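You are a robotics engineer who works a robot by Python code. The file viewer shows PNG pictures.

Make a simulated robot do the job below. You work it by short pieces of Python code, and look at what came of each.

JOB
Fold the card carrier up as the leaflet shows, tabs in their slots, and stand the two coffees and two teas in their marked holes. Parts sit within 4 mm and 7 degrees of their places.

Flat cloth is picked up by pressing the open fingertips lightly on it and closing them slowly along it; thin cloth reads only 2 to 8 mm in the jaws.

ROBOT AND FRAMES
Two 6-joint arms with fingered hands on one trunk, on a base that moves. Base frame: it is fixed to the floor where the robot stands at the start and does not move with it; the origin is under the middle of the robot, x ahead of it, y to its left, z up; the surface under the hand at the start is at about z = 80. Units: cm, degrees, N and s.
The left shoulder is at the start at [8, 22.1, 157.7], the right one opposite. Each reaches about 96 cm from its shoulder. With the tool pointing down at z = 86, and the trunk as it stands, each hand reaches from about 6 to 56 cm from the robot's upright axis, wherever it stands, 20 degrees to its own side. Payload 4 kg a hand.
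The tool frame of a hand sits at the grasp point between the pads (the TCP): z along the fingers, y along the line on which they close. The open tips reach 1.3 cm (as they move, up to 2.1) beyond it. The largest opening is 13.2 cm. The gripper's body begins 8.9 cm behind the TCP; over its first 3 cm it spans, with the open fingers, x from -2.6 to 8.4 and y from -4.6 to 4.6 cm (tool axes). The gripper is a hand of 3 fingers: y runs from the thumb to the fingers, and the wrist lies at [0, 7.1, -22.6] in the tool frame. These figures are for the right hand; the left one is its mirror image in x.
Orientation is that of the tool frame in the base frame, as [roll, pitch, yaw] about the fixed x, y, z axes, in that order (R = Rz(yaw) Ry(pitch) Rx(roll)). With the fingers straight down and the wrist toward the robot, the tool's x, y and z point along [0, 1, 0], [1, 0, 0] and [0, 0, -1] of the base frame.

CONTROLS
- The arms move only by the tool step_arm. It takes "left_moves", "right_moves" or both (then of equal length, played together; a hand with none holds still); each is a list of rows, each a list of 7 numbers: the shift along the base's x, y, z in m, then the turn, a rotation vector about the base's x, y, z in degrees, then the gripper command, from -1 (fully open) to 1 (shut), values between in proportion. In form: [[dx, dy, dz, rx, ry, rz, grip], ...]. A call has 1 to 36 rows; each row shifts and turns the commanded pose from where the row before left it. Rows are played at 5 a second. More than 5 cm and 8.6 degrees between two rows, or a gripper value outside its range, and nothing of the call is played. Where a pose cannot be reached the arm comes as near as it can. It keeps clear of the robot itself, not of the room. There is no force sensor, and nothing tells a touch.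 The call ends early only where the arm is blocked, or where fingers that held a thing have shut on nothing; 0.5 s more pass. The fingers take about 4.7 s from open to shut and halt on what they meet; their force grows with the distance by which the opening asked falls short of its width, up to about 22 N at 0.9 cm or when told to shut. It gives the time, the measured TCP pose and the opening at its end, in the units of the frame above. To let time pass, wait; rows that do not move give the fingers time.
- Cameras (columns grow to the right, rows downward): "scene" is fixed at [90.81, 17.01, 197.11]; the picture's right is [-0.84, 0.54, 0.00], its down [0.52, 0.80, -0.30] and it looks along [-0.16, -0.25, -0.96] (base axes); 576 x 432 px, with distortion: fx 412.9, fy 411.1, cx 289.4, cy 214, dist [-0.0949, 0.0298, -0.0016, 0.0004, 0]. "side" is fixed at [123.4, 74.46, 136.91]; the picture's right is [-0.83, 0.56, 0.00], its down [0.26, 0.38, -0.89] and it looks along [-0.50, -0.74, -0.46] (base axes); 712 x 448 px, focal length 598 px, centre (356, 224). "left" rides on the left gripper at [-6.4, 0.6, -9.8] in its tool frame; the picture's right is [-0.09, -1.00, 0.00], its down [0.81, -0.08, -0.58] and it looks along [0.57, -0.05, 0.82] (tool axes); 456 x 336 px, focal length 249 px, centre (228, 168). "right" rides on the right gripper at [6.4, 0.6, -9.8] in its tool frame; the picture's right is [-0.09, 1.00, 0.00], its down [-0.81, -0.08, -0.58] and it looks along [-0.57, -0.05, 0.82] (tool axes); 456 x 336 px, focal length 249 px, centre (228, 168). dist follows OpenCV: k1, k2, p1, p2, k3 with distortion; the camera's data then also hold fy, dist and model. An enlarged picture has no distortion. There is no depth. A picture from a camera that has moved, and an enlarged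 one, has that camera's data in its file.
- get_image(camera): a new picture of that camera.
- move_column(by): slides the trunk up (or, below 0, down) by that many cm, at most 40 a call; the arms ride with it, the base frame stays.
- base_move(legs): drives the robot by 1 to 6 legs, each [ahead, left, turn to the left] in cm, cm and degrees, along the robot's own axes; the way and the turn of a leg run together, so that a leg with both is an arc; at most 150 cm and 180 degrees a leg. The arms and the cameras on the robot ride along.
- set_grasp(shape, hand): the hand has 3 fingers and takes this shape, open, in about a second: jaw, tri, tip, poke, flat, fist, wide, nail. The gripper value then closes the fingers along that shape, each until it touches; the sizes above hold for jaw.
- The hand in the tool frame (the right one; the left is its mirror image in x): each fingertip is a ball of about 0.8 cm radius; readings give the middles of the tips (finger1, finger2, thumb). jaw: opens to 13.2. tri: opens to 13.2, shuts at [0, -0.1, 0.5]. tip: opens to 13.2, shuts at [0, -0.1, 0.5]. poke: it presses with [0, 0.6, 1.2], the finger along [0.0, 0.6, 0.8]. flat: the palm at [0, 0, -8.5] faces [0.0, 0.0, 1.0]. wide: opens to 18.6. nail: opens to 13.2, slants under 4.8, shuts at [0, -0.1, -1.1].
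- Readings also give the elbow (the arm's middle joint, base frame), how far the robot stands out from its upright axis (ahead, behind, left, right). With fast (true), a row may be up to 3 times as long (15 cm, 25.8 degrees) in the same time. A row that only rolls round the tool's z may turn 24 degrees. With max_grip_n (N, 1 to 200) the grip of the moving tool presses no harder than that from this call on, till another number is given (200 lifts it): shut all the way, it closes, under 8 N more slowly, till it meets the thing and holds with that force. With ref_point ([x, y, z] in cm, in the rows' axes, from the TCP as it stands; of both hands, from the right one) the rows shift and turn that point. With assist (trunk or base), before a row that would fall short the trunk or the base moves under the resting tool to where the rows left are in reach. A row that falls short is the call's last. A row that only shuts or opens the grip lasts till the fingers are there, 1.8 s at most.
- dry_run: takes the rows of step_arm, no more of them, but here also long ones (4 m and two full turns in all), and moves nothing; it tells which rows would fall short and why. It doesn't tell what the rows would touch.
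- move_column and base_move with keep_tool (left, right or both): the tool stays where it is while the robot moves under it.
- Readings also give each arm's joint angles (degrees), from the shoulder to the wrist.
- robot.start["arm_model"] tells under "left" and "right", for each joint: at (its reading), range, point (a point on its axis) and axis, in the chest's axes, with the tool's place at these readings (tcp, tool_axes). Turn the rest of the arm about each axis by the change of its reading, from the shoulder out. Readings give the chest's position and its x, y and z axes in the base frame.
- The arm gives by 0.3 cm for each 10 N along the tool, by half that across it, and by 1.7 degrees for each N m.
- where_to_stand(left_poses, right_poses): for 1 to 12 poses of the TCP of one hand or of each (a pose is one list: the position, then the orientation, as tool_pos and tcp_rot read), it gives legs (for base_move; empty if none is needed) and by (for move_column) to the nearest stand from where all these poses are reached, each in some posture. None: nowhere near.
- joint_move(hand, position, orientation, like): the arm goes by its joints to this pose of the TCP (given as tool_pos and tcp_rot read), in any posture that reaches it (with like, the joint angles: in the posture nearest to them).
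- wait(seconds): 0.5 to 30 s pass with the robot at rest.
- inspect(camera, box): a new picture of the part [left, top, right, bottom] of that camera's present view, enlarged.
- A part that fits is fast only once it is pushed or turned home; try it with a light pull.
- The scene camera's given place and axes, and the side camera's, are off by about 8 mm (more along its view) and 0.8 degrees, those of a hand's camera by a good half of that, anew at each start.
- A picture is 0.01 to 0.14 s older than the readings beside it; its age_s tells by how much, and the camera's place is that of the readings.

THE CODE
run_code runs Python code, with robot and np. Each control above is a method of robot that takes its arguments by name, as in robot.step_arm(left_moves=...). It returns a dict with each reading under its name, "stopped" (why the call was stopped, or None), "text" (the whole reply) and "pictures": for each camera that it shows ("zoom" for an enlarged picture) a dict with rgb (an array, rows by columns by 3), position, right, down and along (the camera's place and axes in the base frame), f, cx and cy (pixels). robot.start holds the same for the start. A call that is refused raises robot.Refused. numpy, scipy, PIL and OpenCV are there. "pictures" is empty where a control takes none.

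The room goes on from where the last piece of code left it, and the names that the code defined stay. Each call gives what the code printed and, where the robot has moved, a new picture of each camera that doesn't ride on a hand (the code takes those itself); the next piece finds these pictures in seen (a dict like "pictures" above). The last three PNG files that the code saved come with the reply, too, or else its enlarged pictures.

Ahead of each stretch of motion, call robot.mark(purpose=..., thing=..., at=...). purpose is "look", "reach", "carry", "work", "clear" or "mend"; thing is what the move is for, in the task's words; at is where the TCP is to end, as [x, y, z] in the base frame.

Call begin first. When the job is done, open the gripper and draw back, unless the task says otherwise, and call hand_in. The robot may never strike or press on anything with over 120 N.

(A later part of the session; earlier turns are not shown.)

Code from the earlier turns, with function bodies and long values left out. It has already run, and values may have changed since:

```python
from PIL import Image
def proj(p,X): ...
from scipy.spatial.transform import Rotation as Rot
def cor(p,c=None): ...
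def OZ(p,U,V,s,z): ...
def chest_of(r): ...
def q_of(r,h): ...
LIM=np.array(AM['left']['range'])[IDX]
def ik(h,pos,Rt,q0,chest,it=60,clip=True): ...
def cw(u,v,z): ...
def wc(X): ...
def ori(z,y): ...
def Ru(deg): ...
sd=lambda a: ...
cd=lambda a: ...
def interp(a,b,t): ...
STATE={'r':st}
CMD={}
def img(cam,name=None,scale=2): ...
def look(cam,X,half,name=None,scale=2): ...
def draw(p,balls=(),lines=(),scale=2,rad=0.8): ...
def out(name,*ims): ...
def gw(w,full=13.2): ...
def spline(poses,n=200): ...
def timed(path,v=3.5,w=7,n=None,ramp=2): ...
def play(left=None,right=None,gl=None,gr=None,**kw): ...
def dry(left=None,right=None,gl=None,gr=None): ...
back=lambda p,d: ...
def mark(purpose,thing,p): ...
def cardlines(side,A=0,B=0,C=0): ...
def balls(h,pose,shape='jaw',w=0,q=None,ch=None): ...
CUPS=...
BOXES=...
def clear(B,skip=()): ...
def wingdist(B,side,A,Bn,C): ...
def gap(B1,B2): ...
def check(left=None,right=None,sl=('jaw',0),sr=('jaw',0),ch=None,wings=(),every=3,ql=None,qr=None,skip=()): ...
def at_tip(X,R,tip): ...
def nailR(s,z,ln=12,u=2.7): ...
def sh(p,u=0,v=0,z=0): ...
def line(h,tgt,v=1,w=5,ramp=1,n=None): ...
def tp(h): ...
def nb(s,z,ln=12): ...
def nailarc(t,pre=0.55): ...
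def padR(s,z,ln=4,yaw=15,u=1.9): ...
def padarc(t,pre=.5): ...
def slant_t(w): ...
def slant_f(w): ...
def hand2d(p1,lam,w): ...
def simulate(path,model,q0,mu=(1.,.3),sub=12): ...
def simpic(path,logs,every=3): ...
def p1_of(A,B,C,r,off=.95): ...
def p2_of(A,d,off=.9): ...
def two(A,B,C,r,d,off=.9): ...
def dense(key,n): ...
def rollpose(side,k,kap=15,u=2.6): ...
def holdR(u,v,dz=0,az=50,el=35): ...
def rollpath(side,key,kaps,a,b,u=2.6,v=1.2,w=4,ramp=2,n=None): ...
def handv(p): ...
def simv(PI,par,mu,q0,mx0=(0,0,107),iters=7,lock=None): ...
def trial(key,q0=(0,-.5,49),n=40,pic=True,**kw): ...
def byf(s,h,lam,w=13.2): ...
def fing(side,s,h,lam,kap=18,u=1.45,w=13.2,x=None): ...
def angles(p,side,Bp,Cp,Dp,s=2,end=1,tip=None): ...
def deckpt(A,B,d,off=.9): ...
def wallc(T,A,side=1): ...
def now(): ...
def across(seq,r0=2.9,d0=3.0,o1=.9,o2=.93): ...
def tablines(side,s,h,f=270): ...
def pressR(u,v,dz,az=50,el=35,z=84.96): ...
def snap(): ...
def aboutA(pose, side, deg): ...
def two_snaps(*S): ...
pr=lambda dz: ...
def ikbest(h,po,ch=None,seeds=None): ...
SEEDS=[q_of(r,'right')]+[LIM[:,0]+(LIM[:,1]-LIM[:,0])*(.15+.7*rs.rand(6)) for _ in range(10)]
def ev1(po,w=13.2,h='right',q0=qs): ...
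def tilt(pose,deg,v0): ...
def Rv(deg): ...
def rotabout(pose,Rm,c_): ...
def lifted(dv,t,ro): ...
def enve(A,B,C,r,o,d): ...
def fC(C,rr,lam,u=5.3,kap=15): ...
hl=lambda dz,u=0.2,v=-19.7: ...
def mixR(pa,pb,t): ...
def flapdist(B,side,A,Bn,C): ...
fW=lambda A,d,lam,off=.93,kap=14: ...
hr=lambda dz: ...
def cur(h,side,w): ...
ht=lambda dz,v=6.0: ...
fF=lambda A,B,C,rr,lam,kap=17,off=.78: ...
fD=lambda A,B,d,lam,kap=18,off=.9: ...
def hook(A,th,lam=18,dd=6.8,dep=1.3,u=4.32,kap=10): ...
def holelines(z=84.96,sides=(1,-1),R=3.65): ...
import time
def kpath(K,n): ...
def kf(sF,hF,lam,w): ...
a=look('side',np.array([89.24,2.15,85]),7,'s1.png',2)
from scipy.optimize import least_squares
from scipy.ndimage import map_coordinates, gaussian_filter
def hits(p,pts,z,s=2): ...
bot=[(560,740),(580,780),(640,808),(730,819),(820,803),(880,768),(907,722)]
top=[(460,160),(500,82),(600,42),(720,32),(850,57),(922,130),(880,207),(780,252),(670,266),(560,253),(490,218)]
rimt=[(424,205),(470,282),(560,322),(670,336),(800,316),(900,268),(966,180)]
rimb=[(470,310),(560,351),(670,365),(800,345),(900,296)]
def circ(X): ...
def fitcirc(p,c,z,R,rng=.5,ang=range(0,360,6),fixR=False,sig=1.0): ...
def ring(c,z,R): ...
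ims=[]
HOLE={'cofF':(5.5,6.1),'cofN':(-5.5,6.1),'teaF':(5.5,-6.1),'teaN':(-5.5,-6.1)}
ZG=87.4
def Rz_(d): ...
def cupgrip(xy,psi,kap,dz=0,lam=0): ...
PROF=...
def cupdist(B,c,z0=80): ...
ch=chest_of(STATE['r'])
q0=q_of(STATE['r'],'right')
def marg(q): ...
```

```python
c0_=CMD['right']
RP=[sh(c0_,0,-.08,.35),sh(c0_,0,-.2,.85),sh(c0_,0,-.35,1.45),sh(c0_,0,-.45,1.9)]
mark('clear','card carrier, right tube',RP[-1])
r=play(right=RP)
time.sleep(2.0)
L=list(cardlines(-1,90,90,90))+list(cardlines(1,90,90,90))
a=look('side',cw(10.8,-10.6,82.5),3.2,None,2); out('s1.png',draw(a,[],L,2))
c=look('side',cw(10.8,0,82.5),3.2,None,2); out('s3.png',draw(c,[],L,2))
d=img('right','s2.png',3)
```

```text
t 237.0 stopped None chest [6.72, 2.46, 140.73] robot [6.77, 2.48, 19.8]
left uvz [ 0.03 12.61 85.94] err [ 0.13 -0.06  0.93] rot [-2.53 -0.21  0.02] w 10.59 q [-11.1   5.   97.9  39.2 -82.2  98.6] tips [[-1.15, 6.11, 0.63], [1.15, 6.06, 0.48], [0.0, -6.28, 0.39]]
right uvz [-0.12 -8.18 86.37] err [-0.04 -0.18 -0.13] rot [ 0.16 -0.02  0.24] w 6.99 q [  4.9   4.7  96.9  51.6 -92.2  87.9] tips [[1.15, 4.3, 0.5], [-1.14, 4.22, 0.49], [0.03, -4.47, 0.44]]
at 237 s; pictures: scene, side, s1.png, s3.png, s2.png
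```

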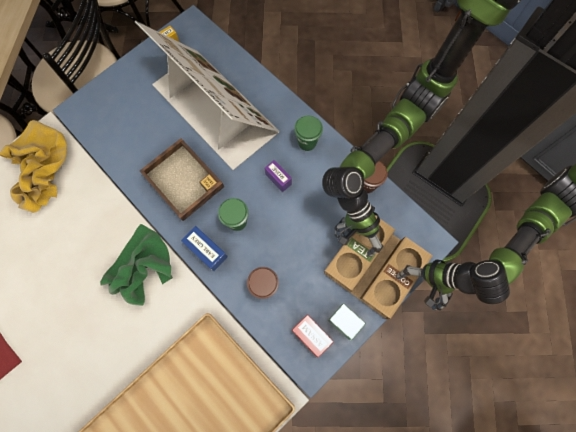

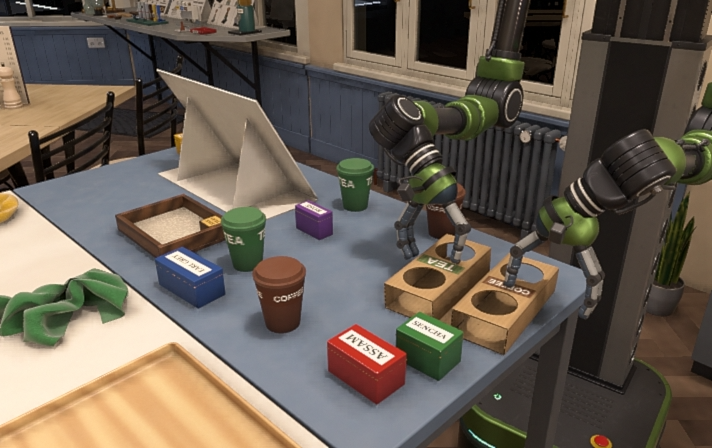

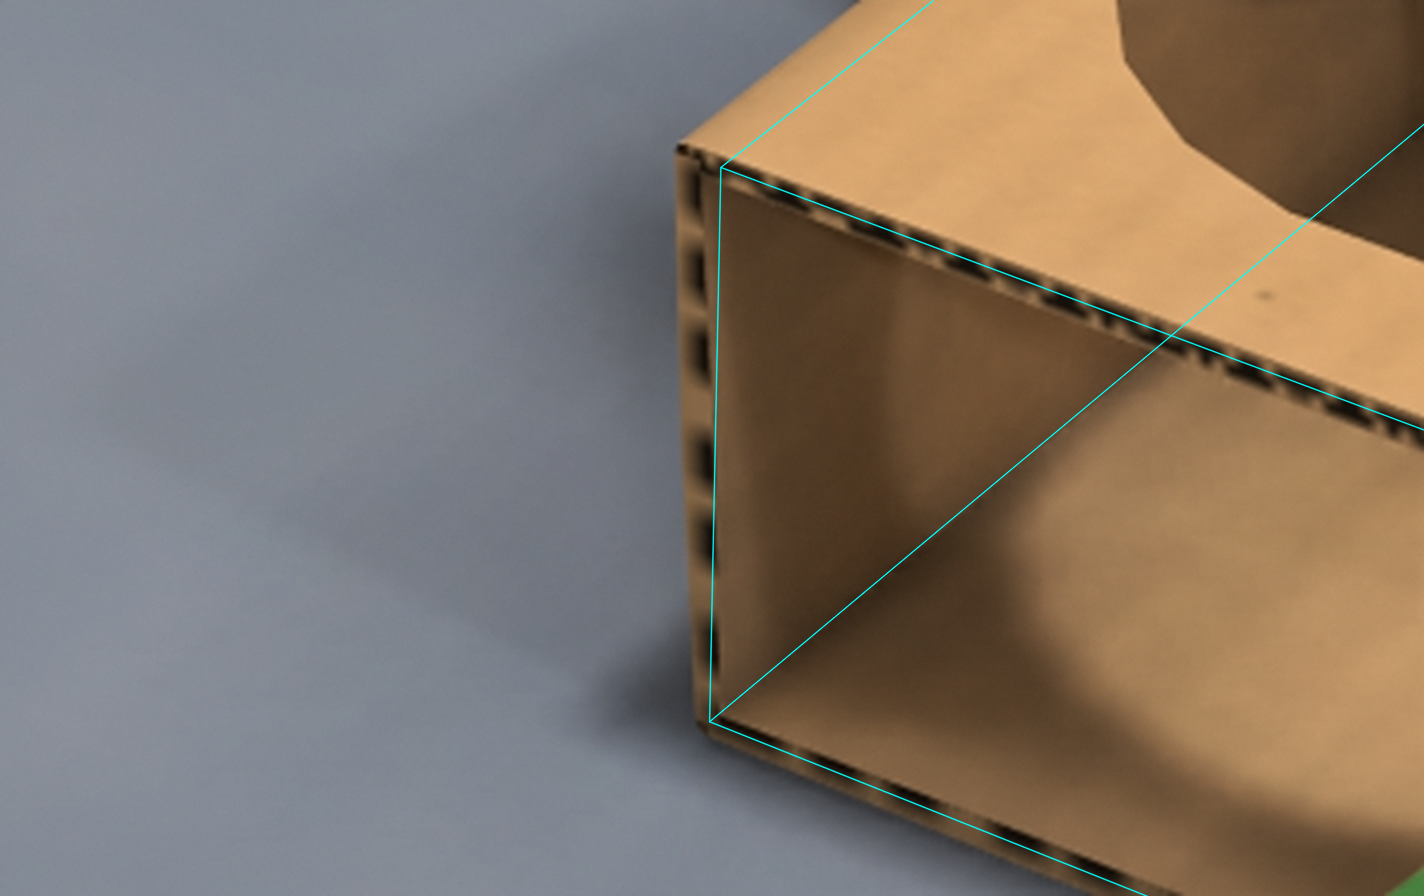

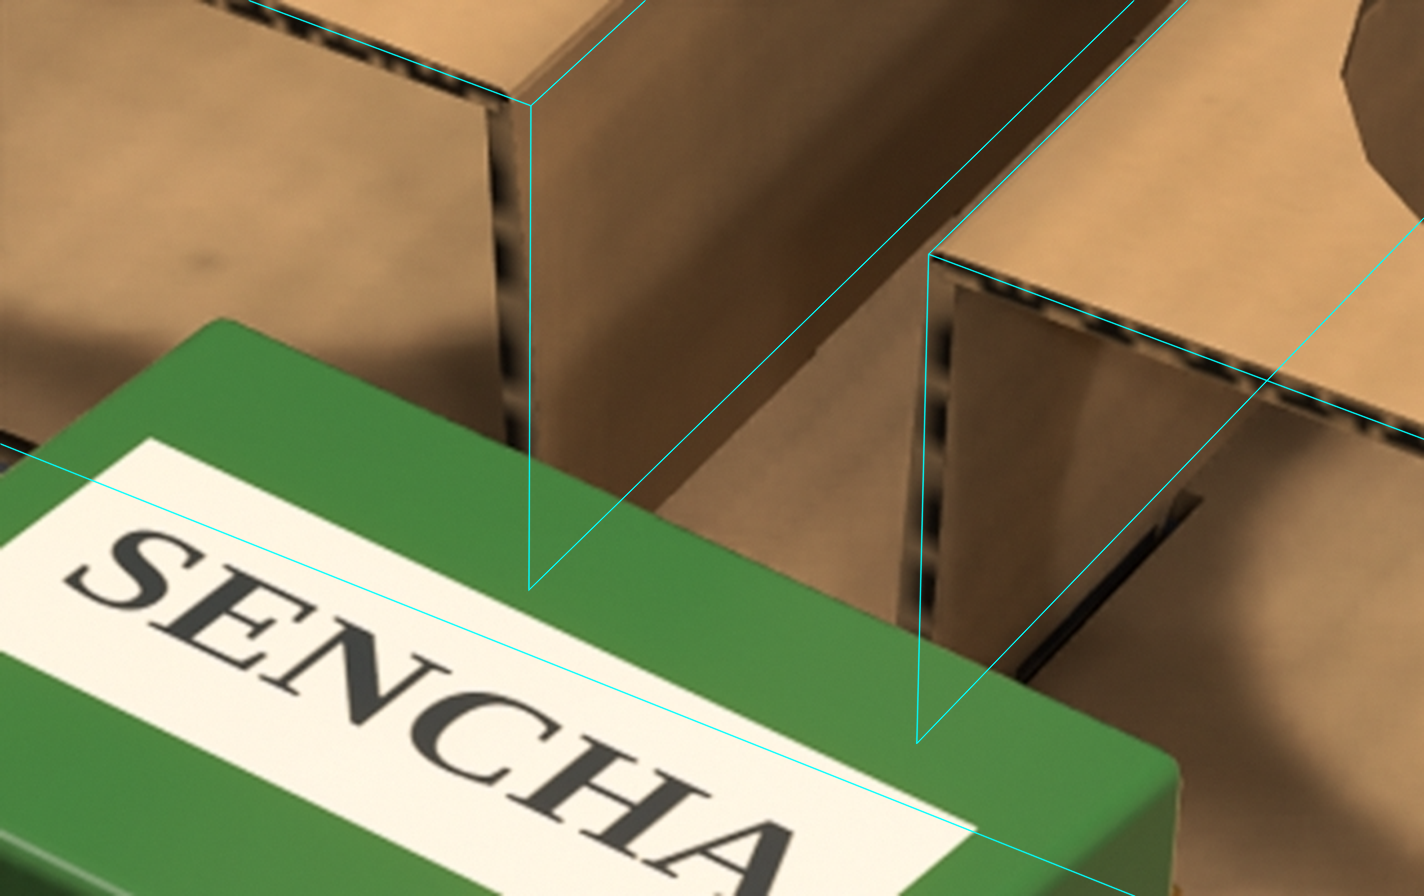

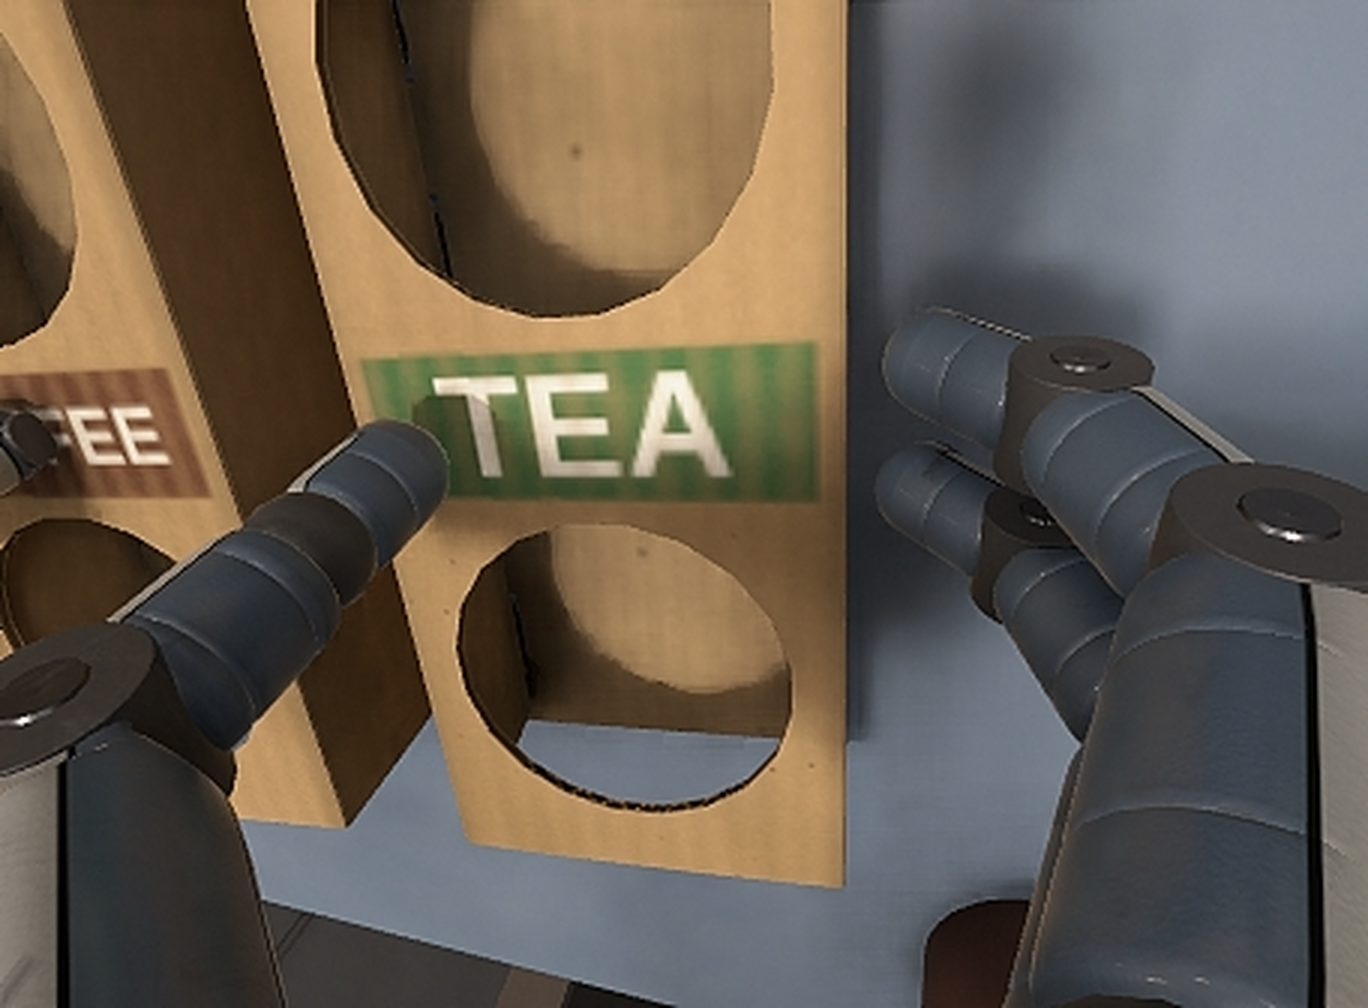

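```python
KAP=28
g1=cupgrip(CUPS['cofF'],-18,KAP)
c0_=CMD['right']
RP=timed(spline([c0_,(cw(2.5,-10.5,91.5),interp(c0_,g1,.2)[1]),(cw(13,-17.5,95),interp(c0_,g1,.75)[1]),back(g1,5.5),g1]),v=2.8,w=5,ramp=3); n=len(RP)
l0=CMD['left']
LP=timed(spline([l0,sh(l0,0,-.1,2.4),sh(l0,-1.5,5,7),sh(l0,-7,19,11)]),v=2,w=5,ramp=4,n=n)
W=[min(10.8,7+.56*max(0,i-1)) for i in range(n)]
check(LP,RP,sl=('jaw',10.6),sr=('jaw',W),wings=[(1,90,90,90),(-1,87.3,93,87)],every=2)
dry(LP,RP,None,gw(10.8))
```

```text
0 l [-0.1 12.6 85.4] q[-12   6  96  37 -82  99] e0.0 sencha 14.7 low 83.9 w1 -0.7 w-1 7.3 | r [ 0.1 -8.2 87.1] q[  5   6  97  51 -92  89] e0.0 cofN 10.7 low 84.8 w1 5.1 w-1 0.7 |  gap 7.9
2 l [-0.1 12.6 87.5] q[-12   6  99  36 -85 101] e0.0 sencha 14.8 low 86.0 w1 1.4 w-1 7.6 | r [ 1.3 -9.4 89.9] q[  6   7 100  50 -94  92] e0.0 cofN 12.0 low 87.7 w1 7.4 w-1 3.8 |  gap 9.1
4 l [-0.7 14.8 90.4] q[ -9   5 105  37 -90 102] e0.0 sencha 16.2 low 88.9 w1 4.2 w-1 10.7 | r [  4.6 -12.2  92.9] q[  7  10 101  47 -93  94] e0.0 sencha 12.6 low 90.7 w1 10.9 w-1 7.3 |  gap 14.5
6 l [-1.8 18.4 92.4] q[ -4   4 110  39 -96 101] e0.0 sencha 18.6 low 90.8 w1 6.4 w-1 14.8 | r [  8.8 -15.1  94.4] q[  8  15  98  43 -89  93] e0.0 cofF 10.8 low 92.3 w1 13.6 w-1 8.7 |  gap 22.1
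8 l [-3.2 22.1 94. ] q[   1    3  115   41 -102   99] e0.0 sencha 21.6 low 92.5 w1 9.3 w-1 18.8 | r [ 13.4 -17.7  95. ] q[  9  20  91  40 -84  92] e0.0 cofF 7.8 low 93.0 w1 16.1 w-1 9.9 |  gap 30.2
10 l [-4.6 25.9 95.2] q[   7    2  118   43 -107   97] e0.0 sencha 25.0 low 93.7 w1 12.6 w-1 22.8 | r [ 18.1 -19.7  94.1] q[  9  25  81  38 -77  89] e0.0 cofF 4.8 low 92.3 w1 19.1 w-1 12.3 |  gap 37.0
12 l [-6.1 29.3 95.9] q[  13    1  120   45 -111   94] e0.0 sencha 28.3 low 94.3 w1 15.5 w-1 26.2 | r [ 22.3 -21.3  91.5] q[  9  31  66  39 -69  83] e0.0 cofF 1.9 low 89.7 w1 21.4 w-1 14.6 |  gap 40.2
14 l [-6.9 31.3 96. ] q[  16    1  121   46 -114   92] e0.0 sencha 30.1 low 94.5 w1 17.1 w-1 28.0 | r [ 23.6 -21.7  88.4] q[  9  34  56  41 -64  78] e0.0 cofF 1.3 low 86.6 w1 21.1 w-1 13.6 |  gap 42.1
15 l [-7.1 31.7 96. ] q[  17    0  121   47 -114   91] e0.0 sencha 30.4 low 94.5 w1 17.4 w-1 28.4 | r [ 23.8 -21.7  87.8] q[  9  35  54  41 -63  77] e0.0 cofF 1.2 low 86.0 w1 21.0 w-1 13.2 |  gap 42.5
max dq 8
16 rows: every row is in reach
left fingertips at the last pose, as now bent (base frame): [[40.8, 48.0, 95.8], [38.6, 47.2, 95.4], [44.0, 35.9, 95.8]]
right fingertips at the last pose, as now bent (base frame): [[90.6, -2.0, 87.9], [88.5, -2.1, 86.7], [89.2, 6.7, 87.4]]
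at 237 s; pictures: scene, side
```

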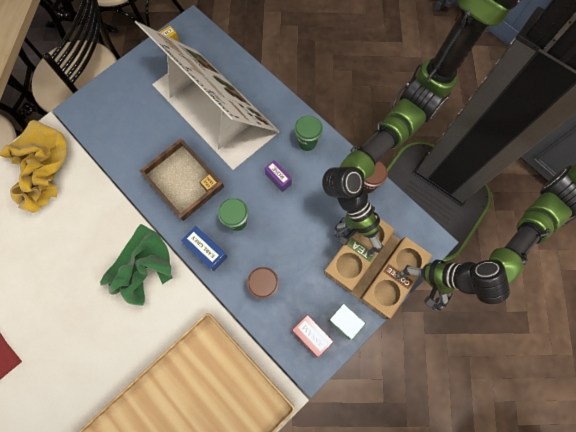

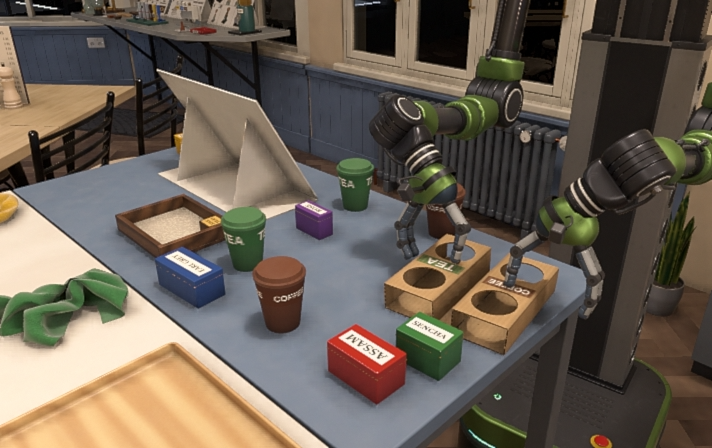

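```python
Rl=Rz_(24)@ori([sd(26),0,-cd(26)],[0,1,0]); lend=(sh(l0,-5,19,11)[0],Rl)
RP=timed(spline([c0_,(cw(2.5,-10.5,91.5),interp(c0_,g1,.2)[1]),(cw(13,-17.5,95.3),interp(c0_,g1,.75)[1]),back(g1,6),g1]),v=2.8,w=5,ramp=4); n=len(RP)
LP=timed(spline([l0,sh(l0,0,-.1,2.4),(sh(l0,-1.2,5,7)[0],interp(l0,lend,.25)[1]),lend]),v=2,w=5,ramp=4,n=n)
W=[min(11.4,7+.56*max(0,i-1)) for i in range(n)]
check(LP,RP,sl=('jaw',10.6),sr=('jaw',W),wings=[(1,90,90,90),(-1,87.3,93,87)],every=4)
mark('reach','first coffee',g1)
r=play(LP,RP,gr=gw(11.4))
time.sleep(.5)
a=look('side',cw(4,-1,84),11,None,2); out('s2.png',draw(a,[],L,2))
b=look('side',np.array([*CUPS['cofF'],88]),9,'s1.png',2)
c=look('scene',cw(0,0,85),16,None,2); out('s3.png',draw(c,[],holelines(),2))
HC={}
for n_,(u_,v_) in HOLE.items():
    p=look('scene',cw(u_,v_,85),6,None,1); x=fitcirc(p,cw(u_,v_,0)[:2],84.94,3.6,.6); HC[n_]=x[0][:2]; print(n_,wc(np.r_[x[0][:2],85]),x)
```

```text
0 l [-0.1 12.6 85.4] q[-12   6  96  37 -82  99] e0.0 sencha 14.7 low 83.9 w1 -0.8 w-1 7.3 | r [ 0.1 -8.2 87. ] q[  5   5  97  51 -92  89] e0.0 cofN 10.6 low 84.7 w1 5.0 w-1 0.7 |  gap 7.9
4 l [-0.5 14.4 90. ] q[-10   5 105  36 -87 103] e0.0 sencha 15.6 low 88.5 w1 3.8 w-1 10.1 | r [  3.7 -11.5  92.4] q[  7   9 101  48 -93  93] e0.0 cofN 12.6 low 90.2 w1 10.1 w-1 6.9 |  gap 13.0
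8 l [-2.1 21.  93.5] q[ -3  -1 117  34 -89 105] e0.0 sencha 19.2 low 92.0 w1 8.3 w-1 17.7 | r [ 12.3 -17.1  95.3] q[  9  18  93  41 -86  93] e0.0 cofF 8.7 low 93.3 w1 15.6 w-1 9.8 |  gap 27.3
12 l [-4.1 28.  95.7] q[  6  -6 125  33 -87 103] e0.0 sencha 24.7 low 94.0 w1 14.7 w-1 25.3 | r [ 21.6 -21.   92.6] q[  9  30  70  38 -71  85] e0.0 cofF 2.9 low 90.8 w1 21.2 w-1 14.6 |  gap 38.6
16 l [-5.1 31.7 96. ] q[ 11  -9 128  33 -85 101] e0.0 sencha 27.7 low 94.3 w1 17.9 w-1 29.0 | r [ 23.8 -21.7  87.8] q[  9  35  54  41 -63  77] e0.0 cofF 1.3 low 86.0 w1 21.0 w-1 13.2 |  gap 41.8
max dq 8
t 241.8 stopped None chest [6.92, 2.45, 140.81] robot [6.77, 2.47, 19.8]
left uvz [-5.22 31.7  96.07] err [-0.12  0.03  0.06] rot [-0.04  0.53 -0.16] w 10.71 q [ 11.3  -9.9 129.2  33.6 -86.1 101.3] tips [[-1.15, 6.11, 0.63], [1.15, 6.06, 0.48], [0.05, -6.2, 0.42]]
right uvz [ 23.79 -21.79  87.68] err [ 0.04 -0.08 -0.12] rot [0.03 0.1  0.15] w 11.51 q [  9.5  33.3  56.9  41.  -63.6  77.6] tips [[1.23, 6.48, 0.6], [-1.16, 6.56, 0.58], [0.02, -6.55, 0.42]]
cofF [ 5.53  6.32 85.  ] (array([62.35, 22.37,  3.6 ]), np.int64(60), 60)
cofN [-5.5   6.32 85.  ] (array([51.99, 18.6 ,  3.6 ]), np.int64(58), 60)
teaF [ 5.55 -6.26 85.  ] (array([66.69, 10.56,  3.6 ]), np.int64(60), 60)
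teaN [-5.48 -6.29 85.  ] (array([56.34,  6.75,  3.59]), np.int64(59), 60)
at 242 s; pictures: scene, side, s2.png, s1.png, s3.png
```

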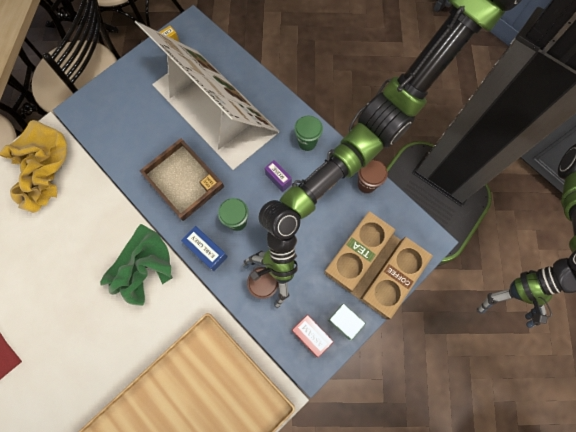

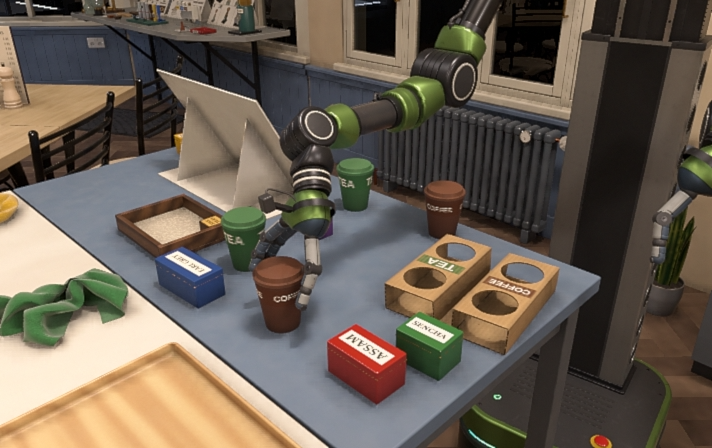

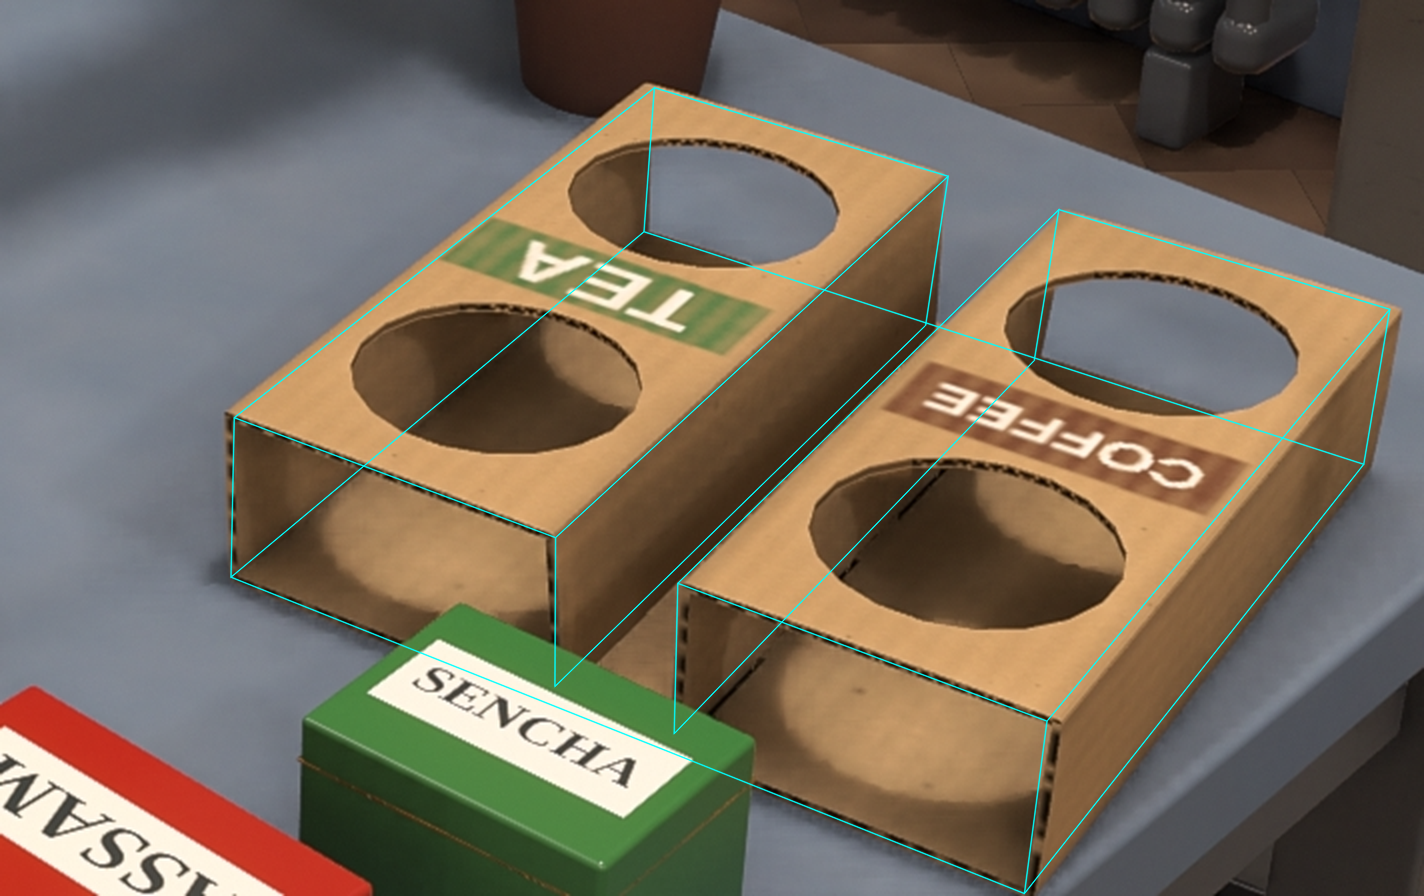

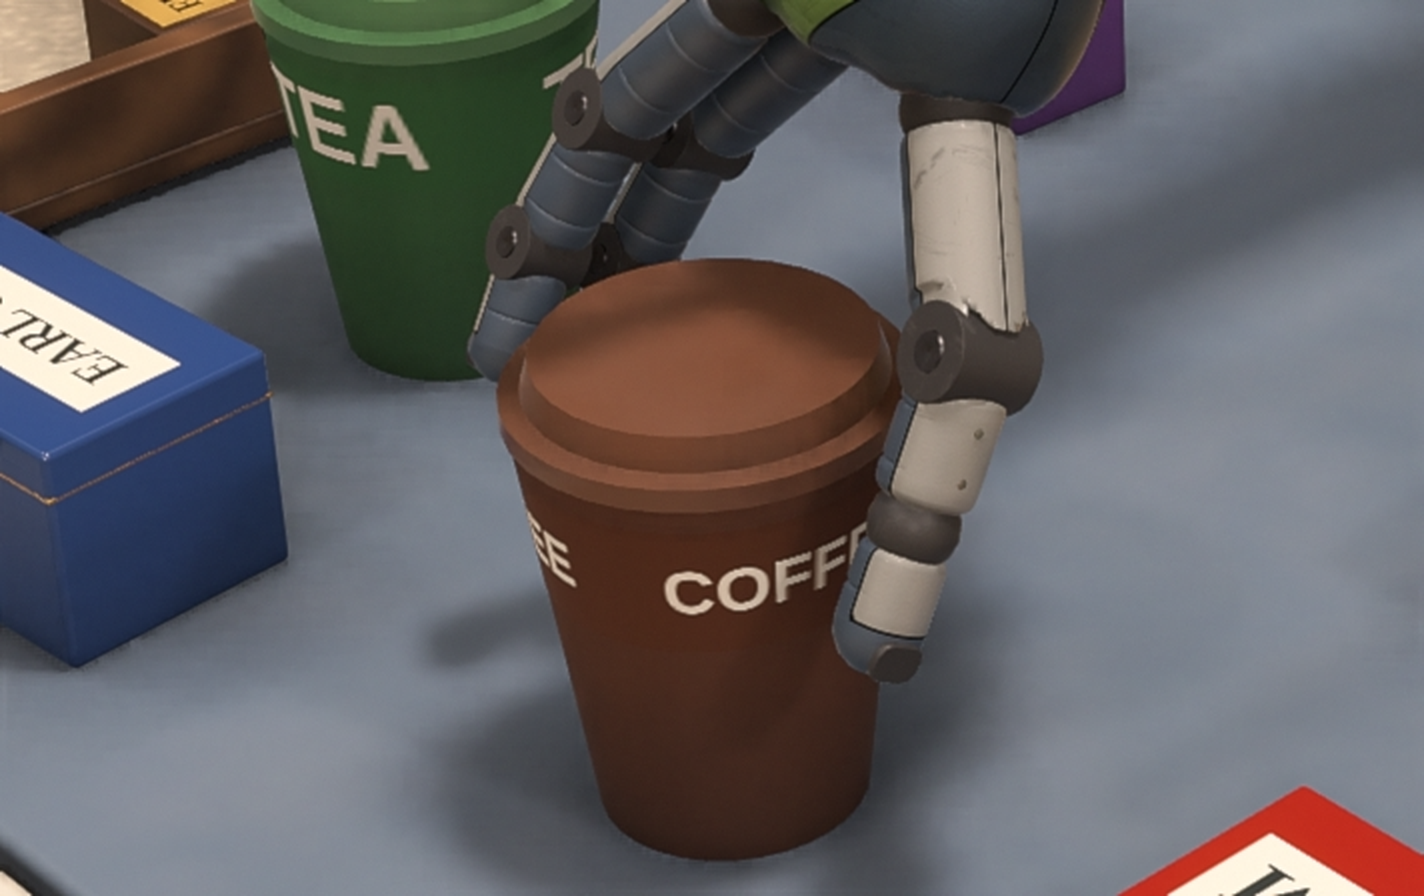

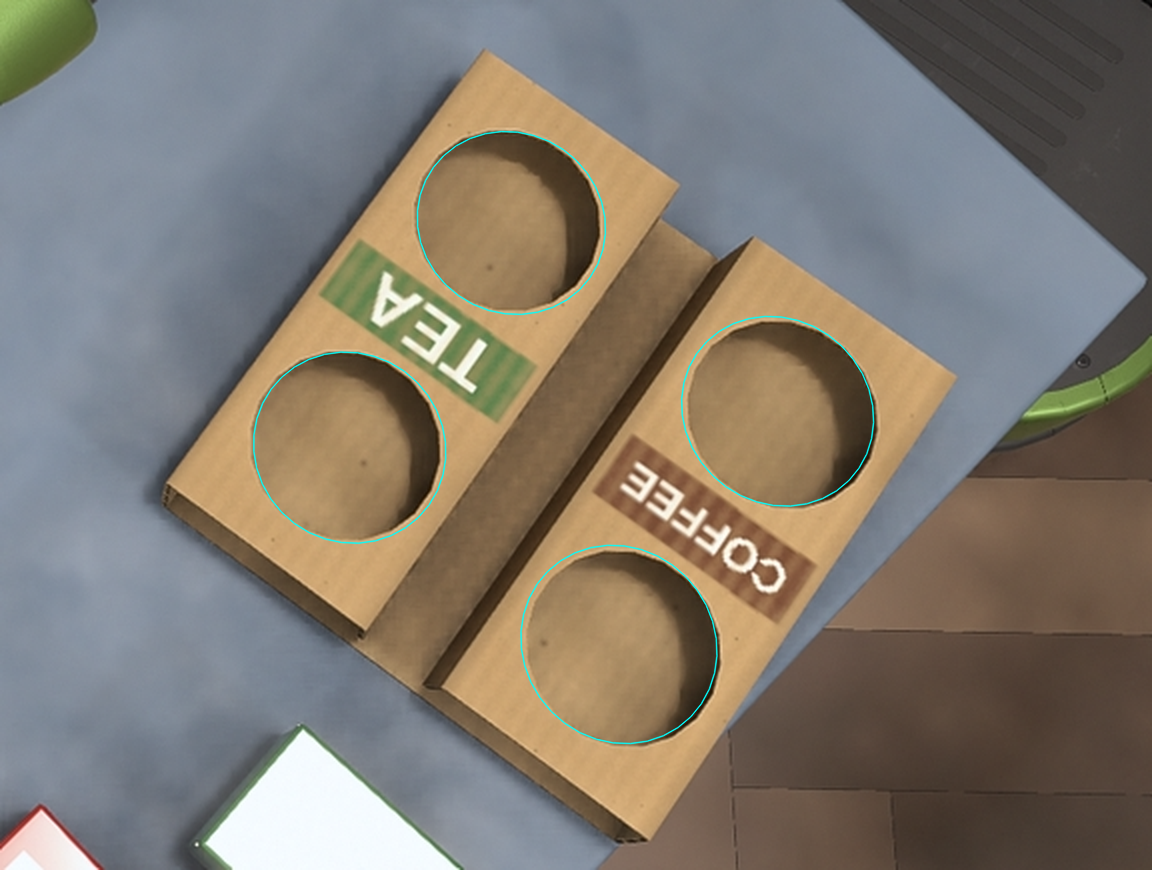

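```python
def cupfit(c,dz=0,cams=('scene','side','right'),rng=.45):
    o={}
    for cam in cams:
        X=np.array([c[0],c[1],90.48+dz])
        p=img(cam) if cam in('right','left') else look(cam,X,6,None,1)
        x,nin,N=fitcirc(p,c,90.48+dz,3.5,rng,fixR=(cam=='scene')); o[cam]=(x,nin,p)
        print(cam,wc(np.r_[x[:2],0])[:2].round(2),'R',x[2].round(2),'inl',nin)
    return o
print('plan',wc(np.r_[CUPS['cofF'],0])[:2])
o=cupfit(CUPS['cofF'],rng=.35)
d_=np.linalg.norm(o['right'][0][:2]-CUPS['cofF'])
if d_<.4:
    r=play(right=[g1]*2,gr=1,max_grip_n=12)
    time.sleep(.4)
    o=cupfit(CUPS['cofF'],rng=.35)
out('s2.png',draw(o['right'][2],[],[ring(CUPS['cofF'],90.48,3.5)],3))
b=look('side',np.array([*CUPS['cofF'],88]),9,'s1.png',2)
```

```text
plan [ 23.95 -21.8 ]
scene [ 23.95 -21.82] R 3.5 inl 34
side [ 23.95 -21.84] R 3.5 inl 52
right [ 23.95 -21.7 ] R 3.68 inl 42
t 244.5 stopped None chest [6.95, 2.46, 140.81] robot [6.77, 2.47, 19.8]
left uvz [-5.21 31.71 96.07] err [-0.11  0.04  0.06] rot [-0.04  0.53 -0.16] w 10.71 q [ 11.3  -9.9 129.2  33.6 -86.1 101.3] tips [[-1.15, 6.11, 0.63], [1.15, 6.06, 0.48], [0.05, -6.2, 0.42]]
right uvz [ 23.79 -21.77  87.59] err [ 0.03 -0.06 -0.21] rot [-0.05  0.12  0.2 ] w 6.77 q [  9.5  33.3  56.9  41.  -63.6  77.6] tips [[1.22, 4.12, 0.55], [-1.25, 4.09, 0.51], [0.03, -4.36, 0.46]]
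scene [ 23.9  -21.84] R 3.5 inl 33
side [ 23.89 -21.86] R 3.49 inl 49
right [ 23.93 -21.74] R 3.63 inl 37
at 245 s; pictures: scene, side, s2.png, s1.png
```

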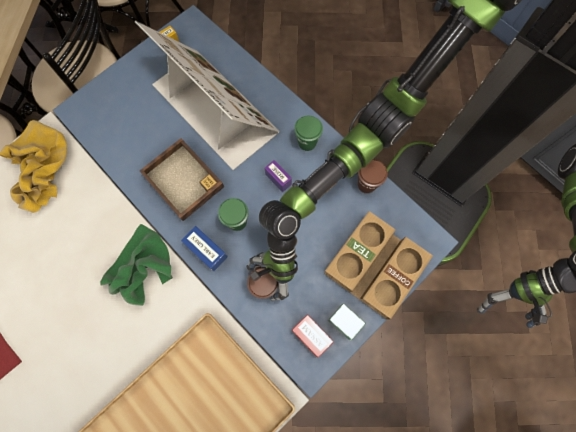

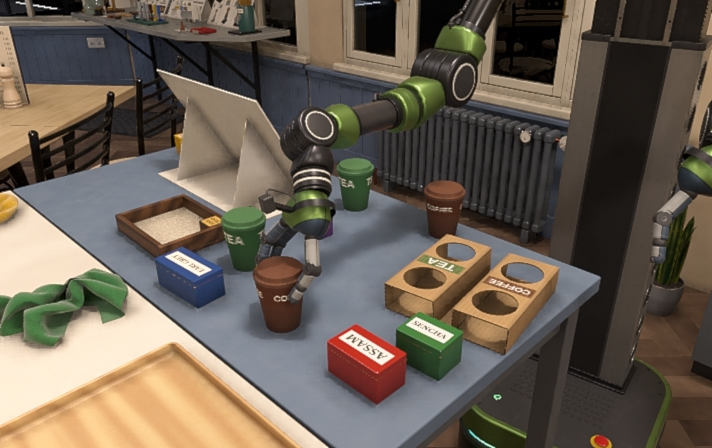

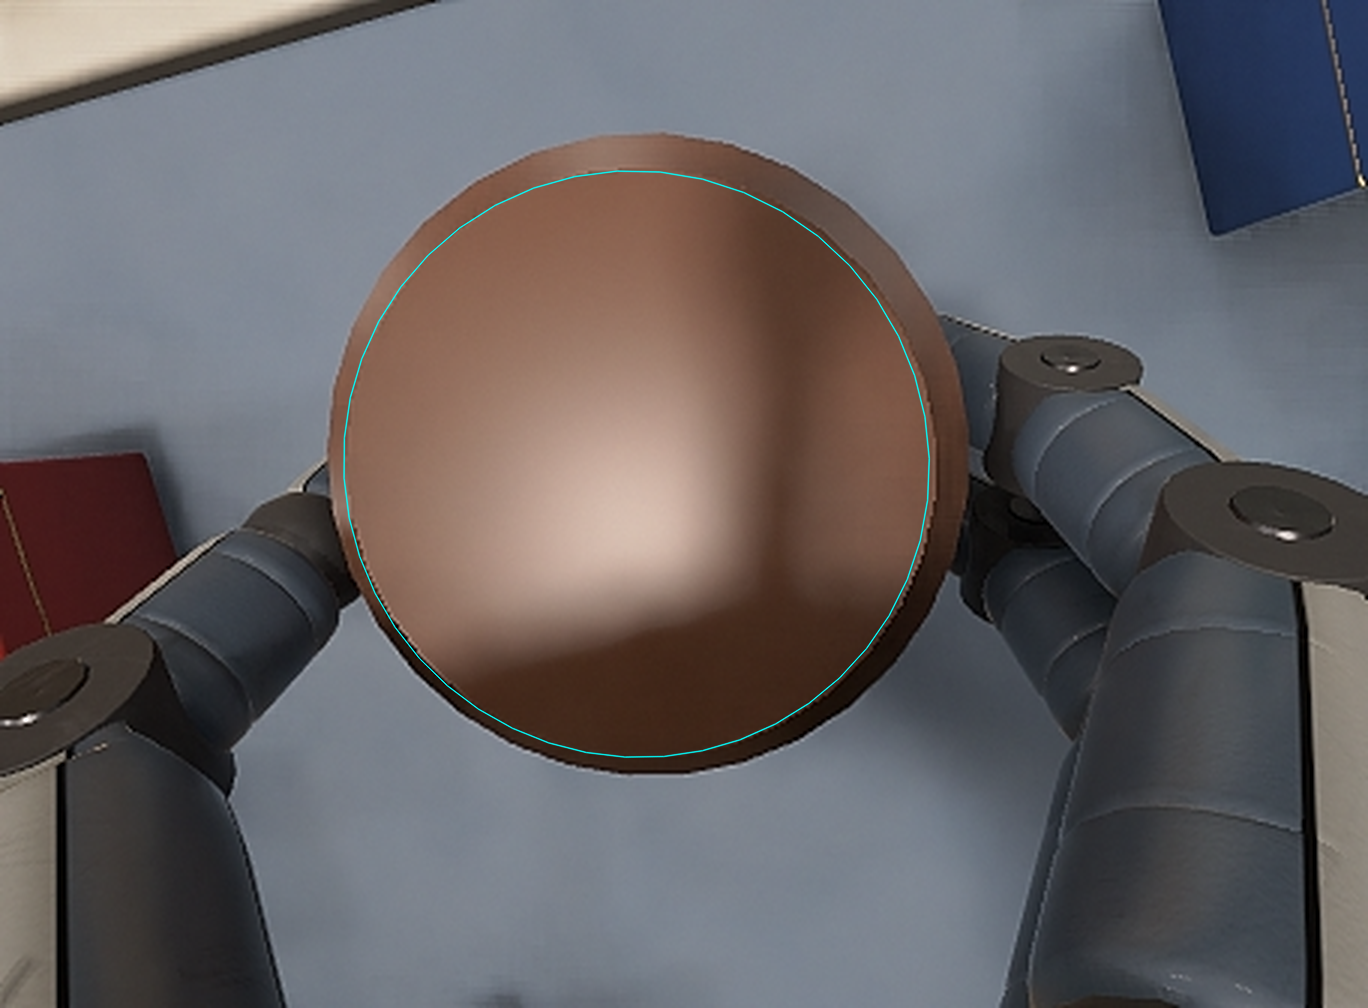

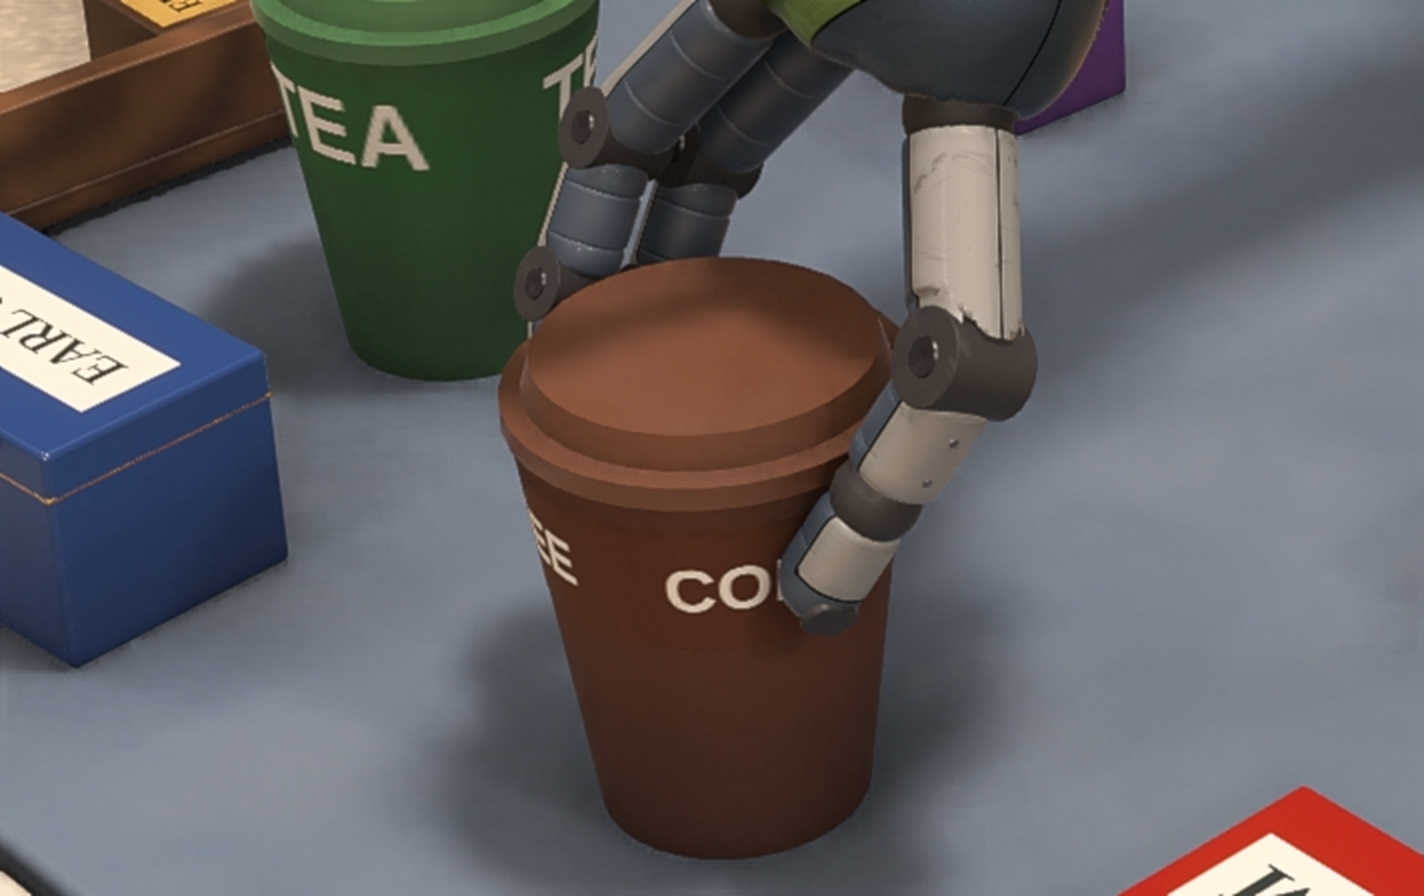

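```python
TG={'cofF':cw(5.53,6.28,0)[:2],'cofN':cw(-5.5,6.28,0)[:2],'teaF':cw(5.55,-6.16,0)[:2],'teaN':cw(-5.48,-6.18,0)[:2]}
def carrypath(a_,b_,pa,pb,H=8.5,end=5.8,via=None,v=2.3):
    a_=np.array(a_);b_=np.array(b_); m=(a_+b_)/2 if via is None else np.array(via)
    ks=[cupgrip(a_,pa,KAP),cupgrip(a_+(m-a_)*.08,pa,KAP,H*.45),cupgrip(a_+(m-a_)*.45,pa+(pb-pa)*.22,KAP,H*.88),cupgrip(m,(pa+pb)/2,KAP,H),cupgrip(b_+(m-b_)*.2,pb+(pa-pb)*.08,KAP,end+(H-end)*.7),cupgrip(b_,pb,KAP,end)]
    ks[0]=CMD['right']
    return timed(spline(ks),v=v,w=4,ramp=4)
def cupballs(po):
    c_=po[0]+po[1]@[0,.03,.45]; z0=c_[2]-(ZG-80)
    return np.array([[c_[0]+R_*cd(t),c_[1]+R_*sd(t),z0+z_,0] for R_,z_ in ((2.8,0),(3.1,2.5),(3.4,5),(3.7,7.5),(4.12,9.3)) for t in range(0,360,15)])
def checkcup(RP,name):
    s=[]
    for p in RP:
        B=cupballs(p); c_=clear(B,(name,)); k=min(c_,key=c_.get)
        s.append(f"{k} {c_[k]:.1f}/card {min(wingdist(B,1,90,90,90).min(),wingdist(B,-1,87.3,93,87).min()):.1f}")
    print(', '.join(s))
RP=carrypath(CUPS['cofF'],TG['cofF'],-18,-8)
check(None,RP,sl=('jaw',10.6),sr=('jaw',6.8),every=4,skip=('cofF',)); checkcup(RP,'cofF')
```

```text
0 r [ 23.7 -21.7  88.2] q[  9  34  56  41 -63  78] e0.0 assam 8.6 low 86.5 |  gap 41.8
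4 r [ 22.  -19.   93.4] q[  7  30  72  37 -71  87] e0.0 assam 9.5 low 91.6 |  gap 40.6
8 r [ 17.3 -11.9  96. ] q[  0  23  87  34 -76  95] e0.0 assam 10.1 low 94.2 |  gap 34.6
12 r [12.4 -4.4 96.2] q[ -8  16  97  30 -76 102] e0.0 sencha 9.7 low 94.4 |  gap 26.1
16 r [ 7.5  3.  95.6] q[-18  12 103  26 -74 108] e0.0 sencha 11.3 low 93.8 |  gap 17.1
20 r [ 5.3  6.3 93.6] q[-23   9 102  23 -70 110] e0.0 sencha 11.5 low 91.8 |  gap 13.1
max dq 5
assam 10.3/card 13.6, assam 10.2/card 13.5, assam 10.0/card 13.2, assam 9.5/card 12.5, assam 8.5/card 11.1, assam 7.2/card 9.5, assam 6.0/card 7.9, assam 5.1/card 6.3, assam 4.8/card 5.1, assam 5.1/card 4.3, sencha 5.0/card 3.8, sencha 3.8/card 3.6, sencha 3.2/card 3.5, sencha 3.0/card 3.4, sencha 3.4/card 3.2, sencha 4.2/card 3.1, sencha 5.3/card 2.8, sencha 6.1/card 2.3, sencha 6.6/card 1.6, sencha 7.0/card 1.1, sencha 7.2/card 0.8
at 245 s; pictures: none, as the robot has not moved
```

```python
mark('carry','first coffee',cupgrip(TG['cofF'],-8,KAP,.26))
r=play(right=RP)
time.sleep(.5)
def cuplines(c,dz): return [ring(c,80+dz,2.8),ring(c,89.7+dz,4.12),ring(c,90.48+dz,3.5)]
def view(n_,dz):
    c_=TG[n_]; print('target',wc(np.r_[c_,0])[:2]); o=cupfit(c_,dz,rng=.35)
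    a=look('side',np.array([*c_,85.5+dz]),8,None,2); out('s1.png',draw(a,[],cuplines(c_,dz),2))
    b=look('scene',np.array([*c_,87+dz]),8,None,2); out('s2.png',draw(b,[],cuplines(c_,dz),2))
    out('s3.png',draw(o['right'][2],[],cuplines(c_,dz)[1:],3)); return a,b,o
a,b,o=view('cofF',5.8)
```

```text
t 249.1 stopped None chest [6.82, 2.46, 140.65] robot [6.77, 2.47, 19.8]
left uvz [-5.23 31.76 96.06] err [-0.13  0.09  0.05] rot [-0.04  0.53 -0.16] w 10.71 q [ 11.3  -9.8 129.1  33.6 -86.1 101.3] tips [[-1.15, 6.11, 0.63], [1.15, 6.06, 0.48], [0.05, -6.2, 0.42]]
right uvz [ 5.44  6.35 93.45] err [ 0.11  0.01 -0.15] rot [ 0.03  0.2  -0.25] w 6.75 q [-22.7   9.  103.   23.2 -70.4 110.6] tips [[1.22, 4.12, 0.55], [-1.25, 4.09, 0.51], [0.03, -4.36, 0.46]]
target [5.53 6.28]
scene [5.41 6.36] R 3.5 inl 55
side [5.14 6.18] R 3.51 inl 36
right [5.53 6.34] R 3.65 inl 32
at 249 s; pictures: scene, side, s1.png, s2.png, s3.png
```

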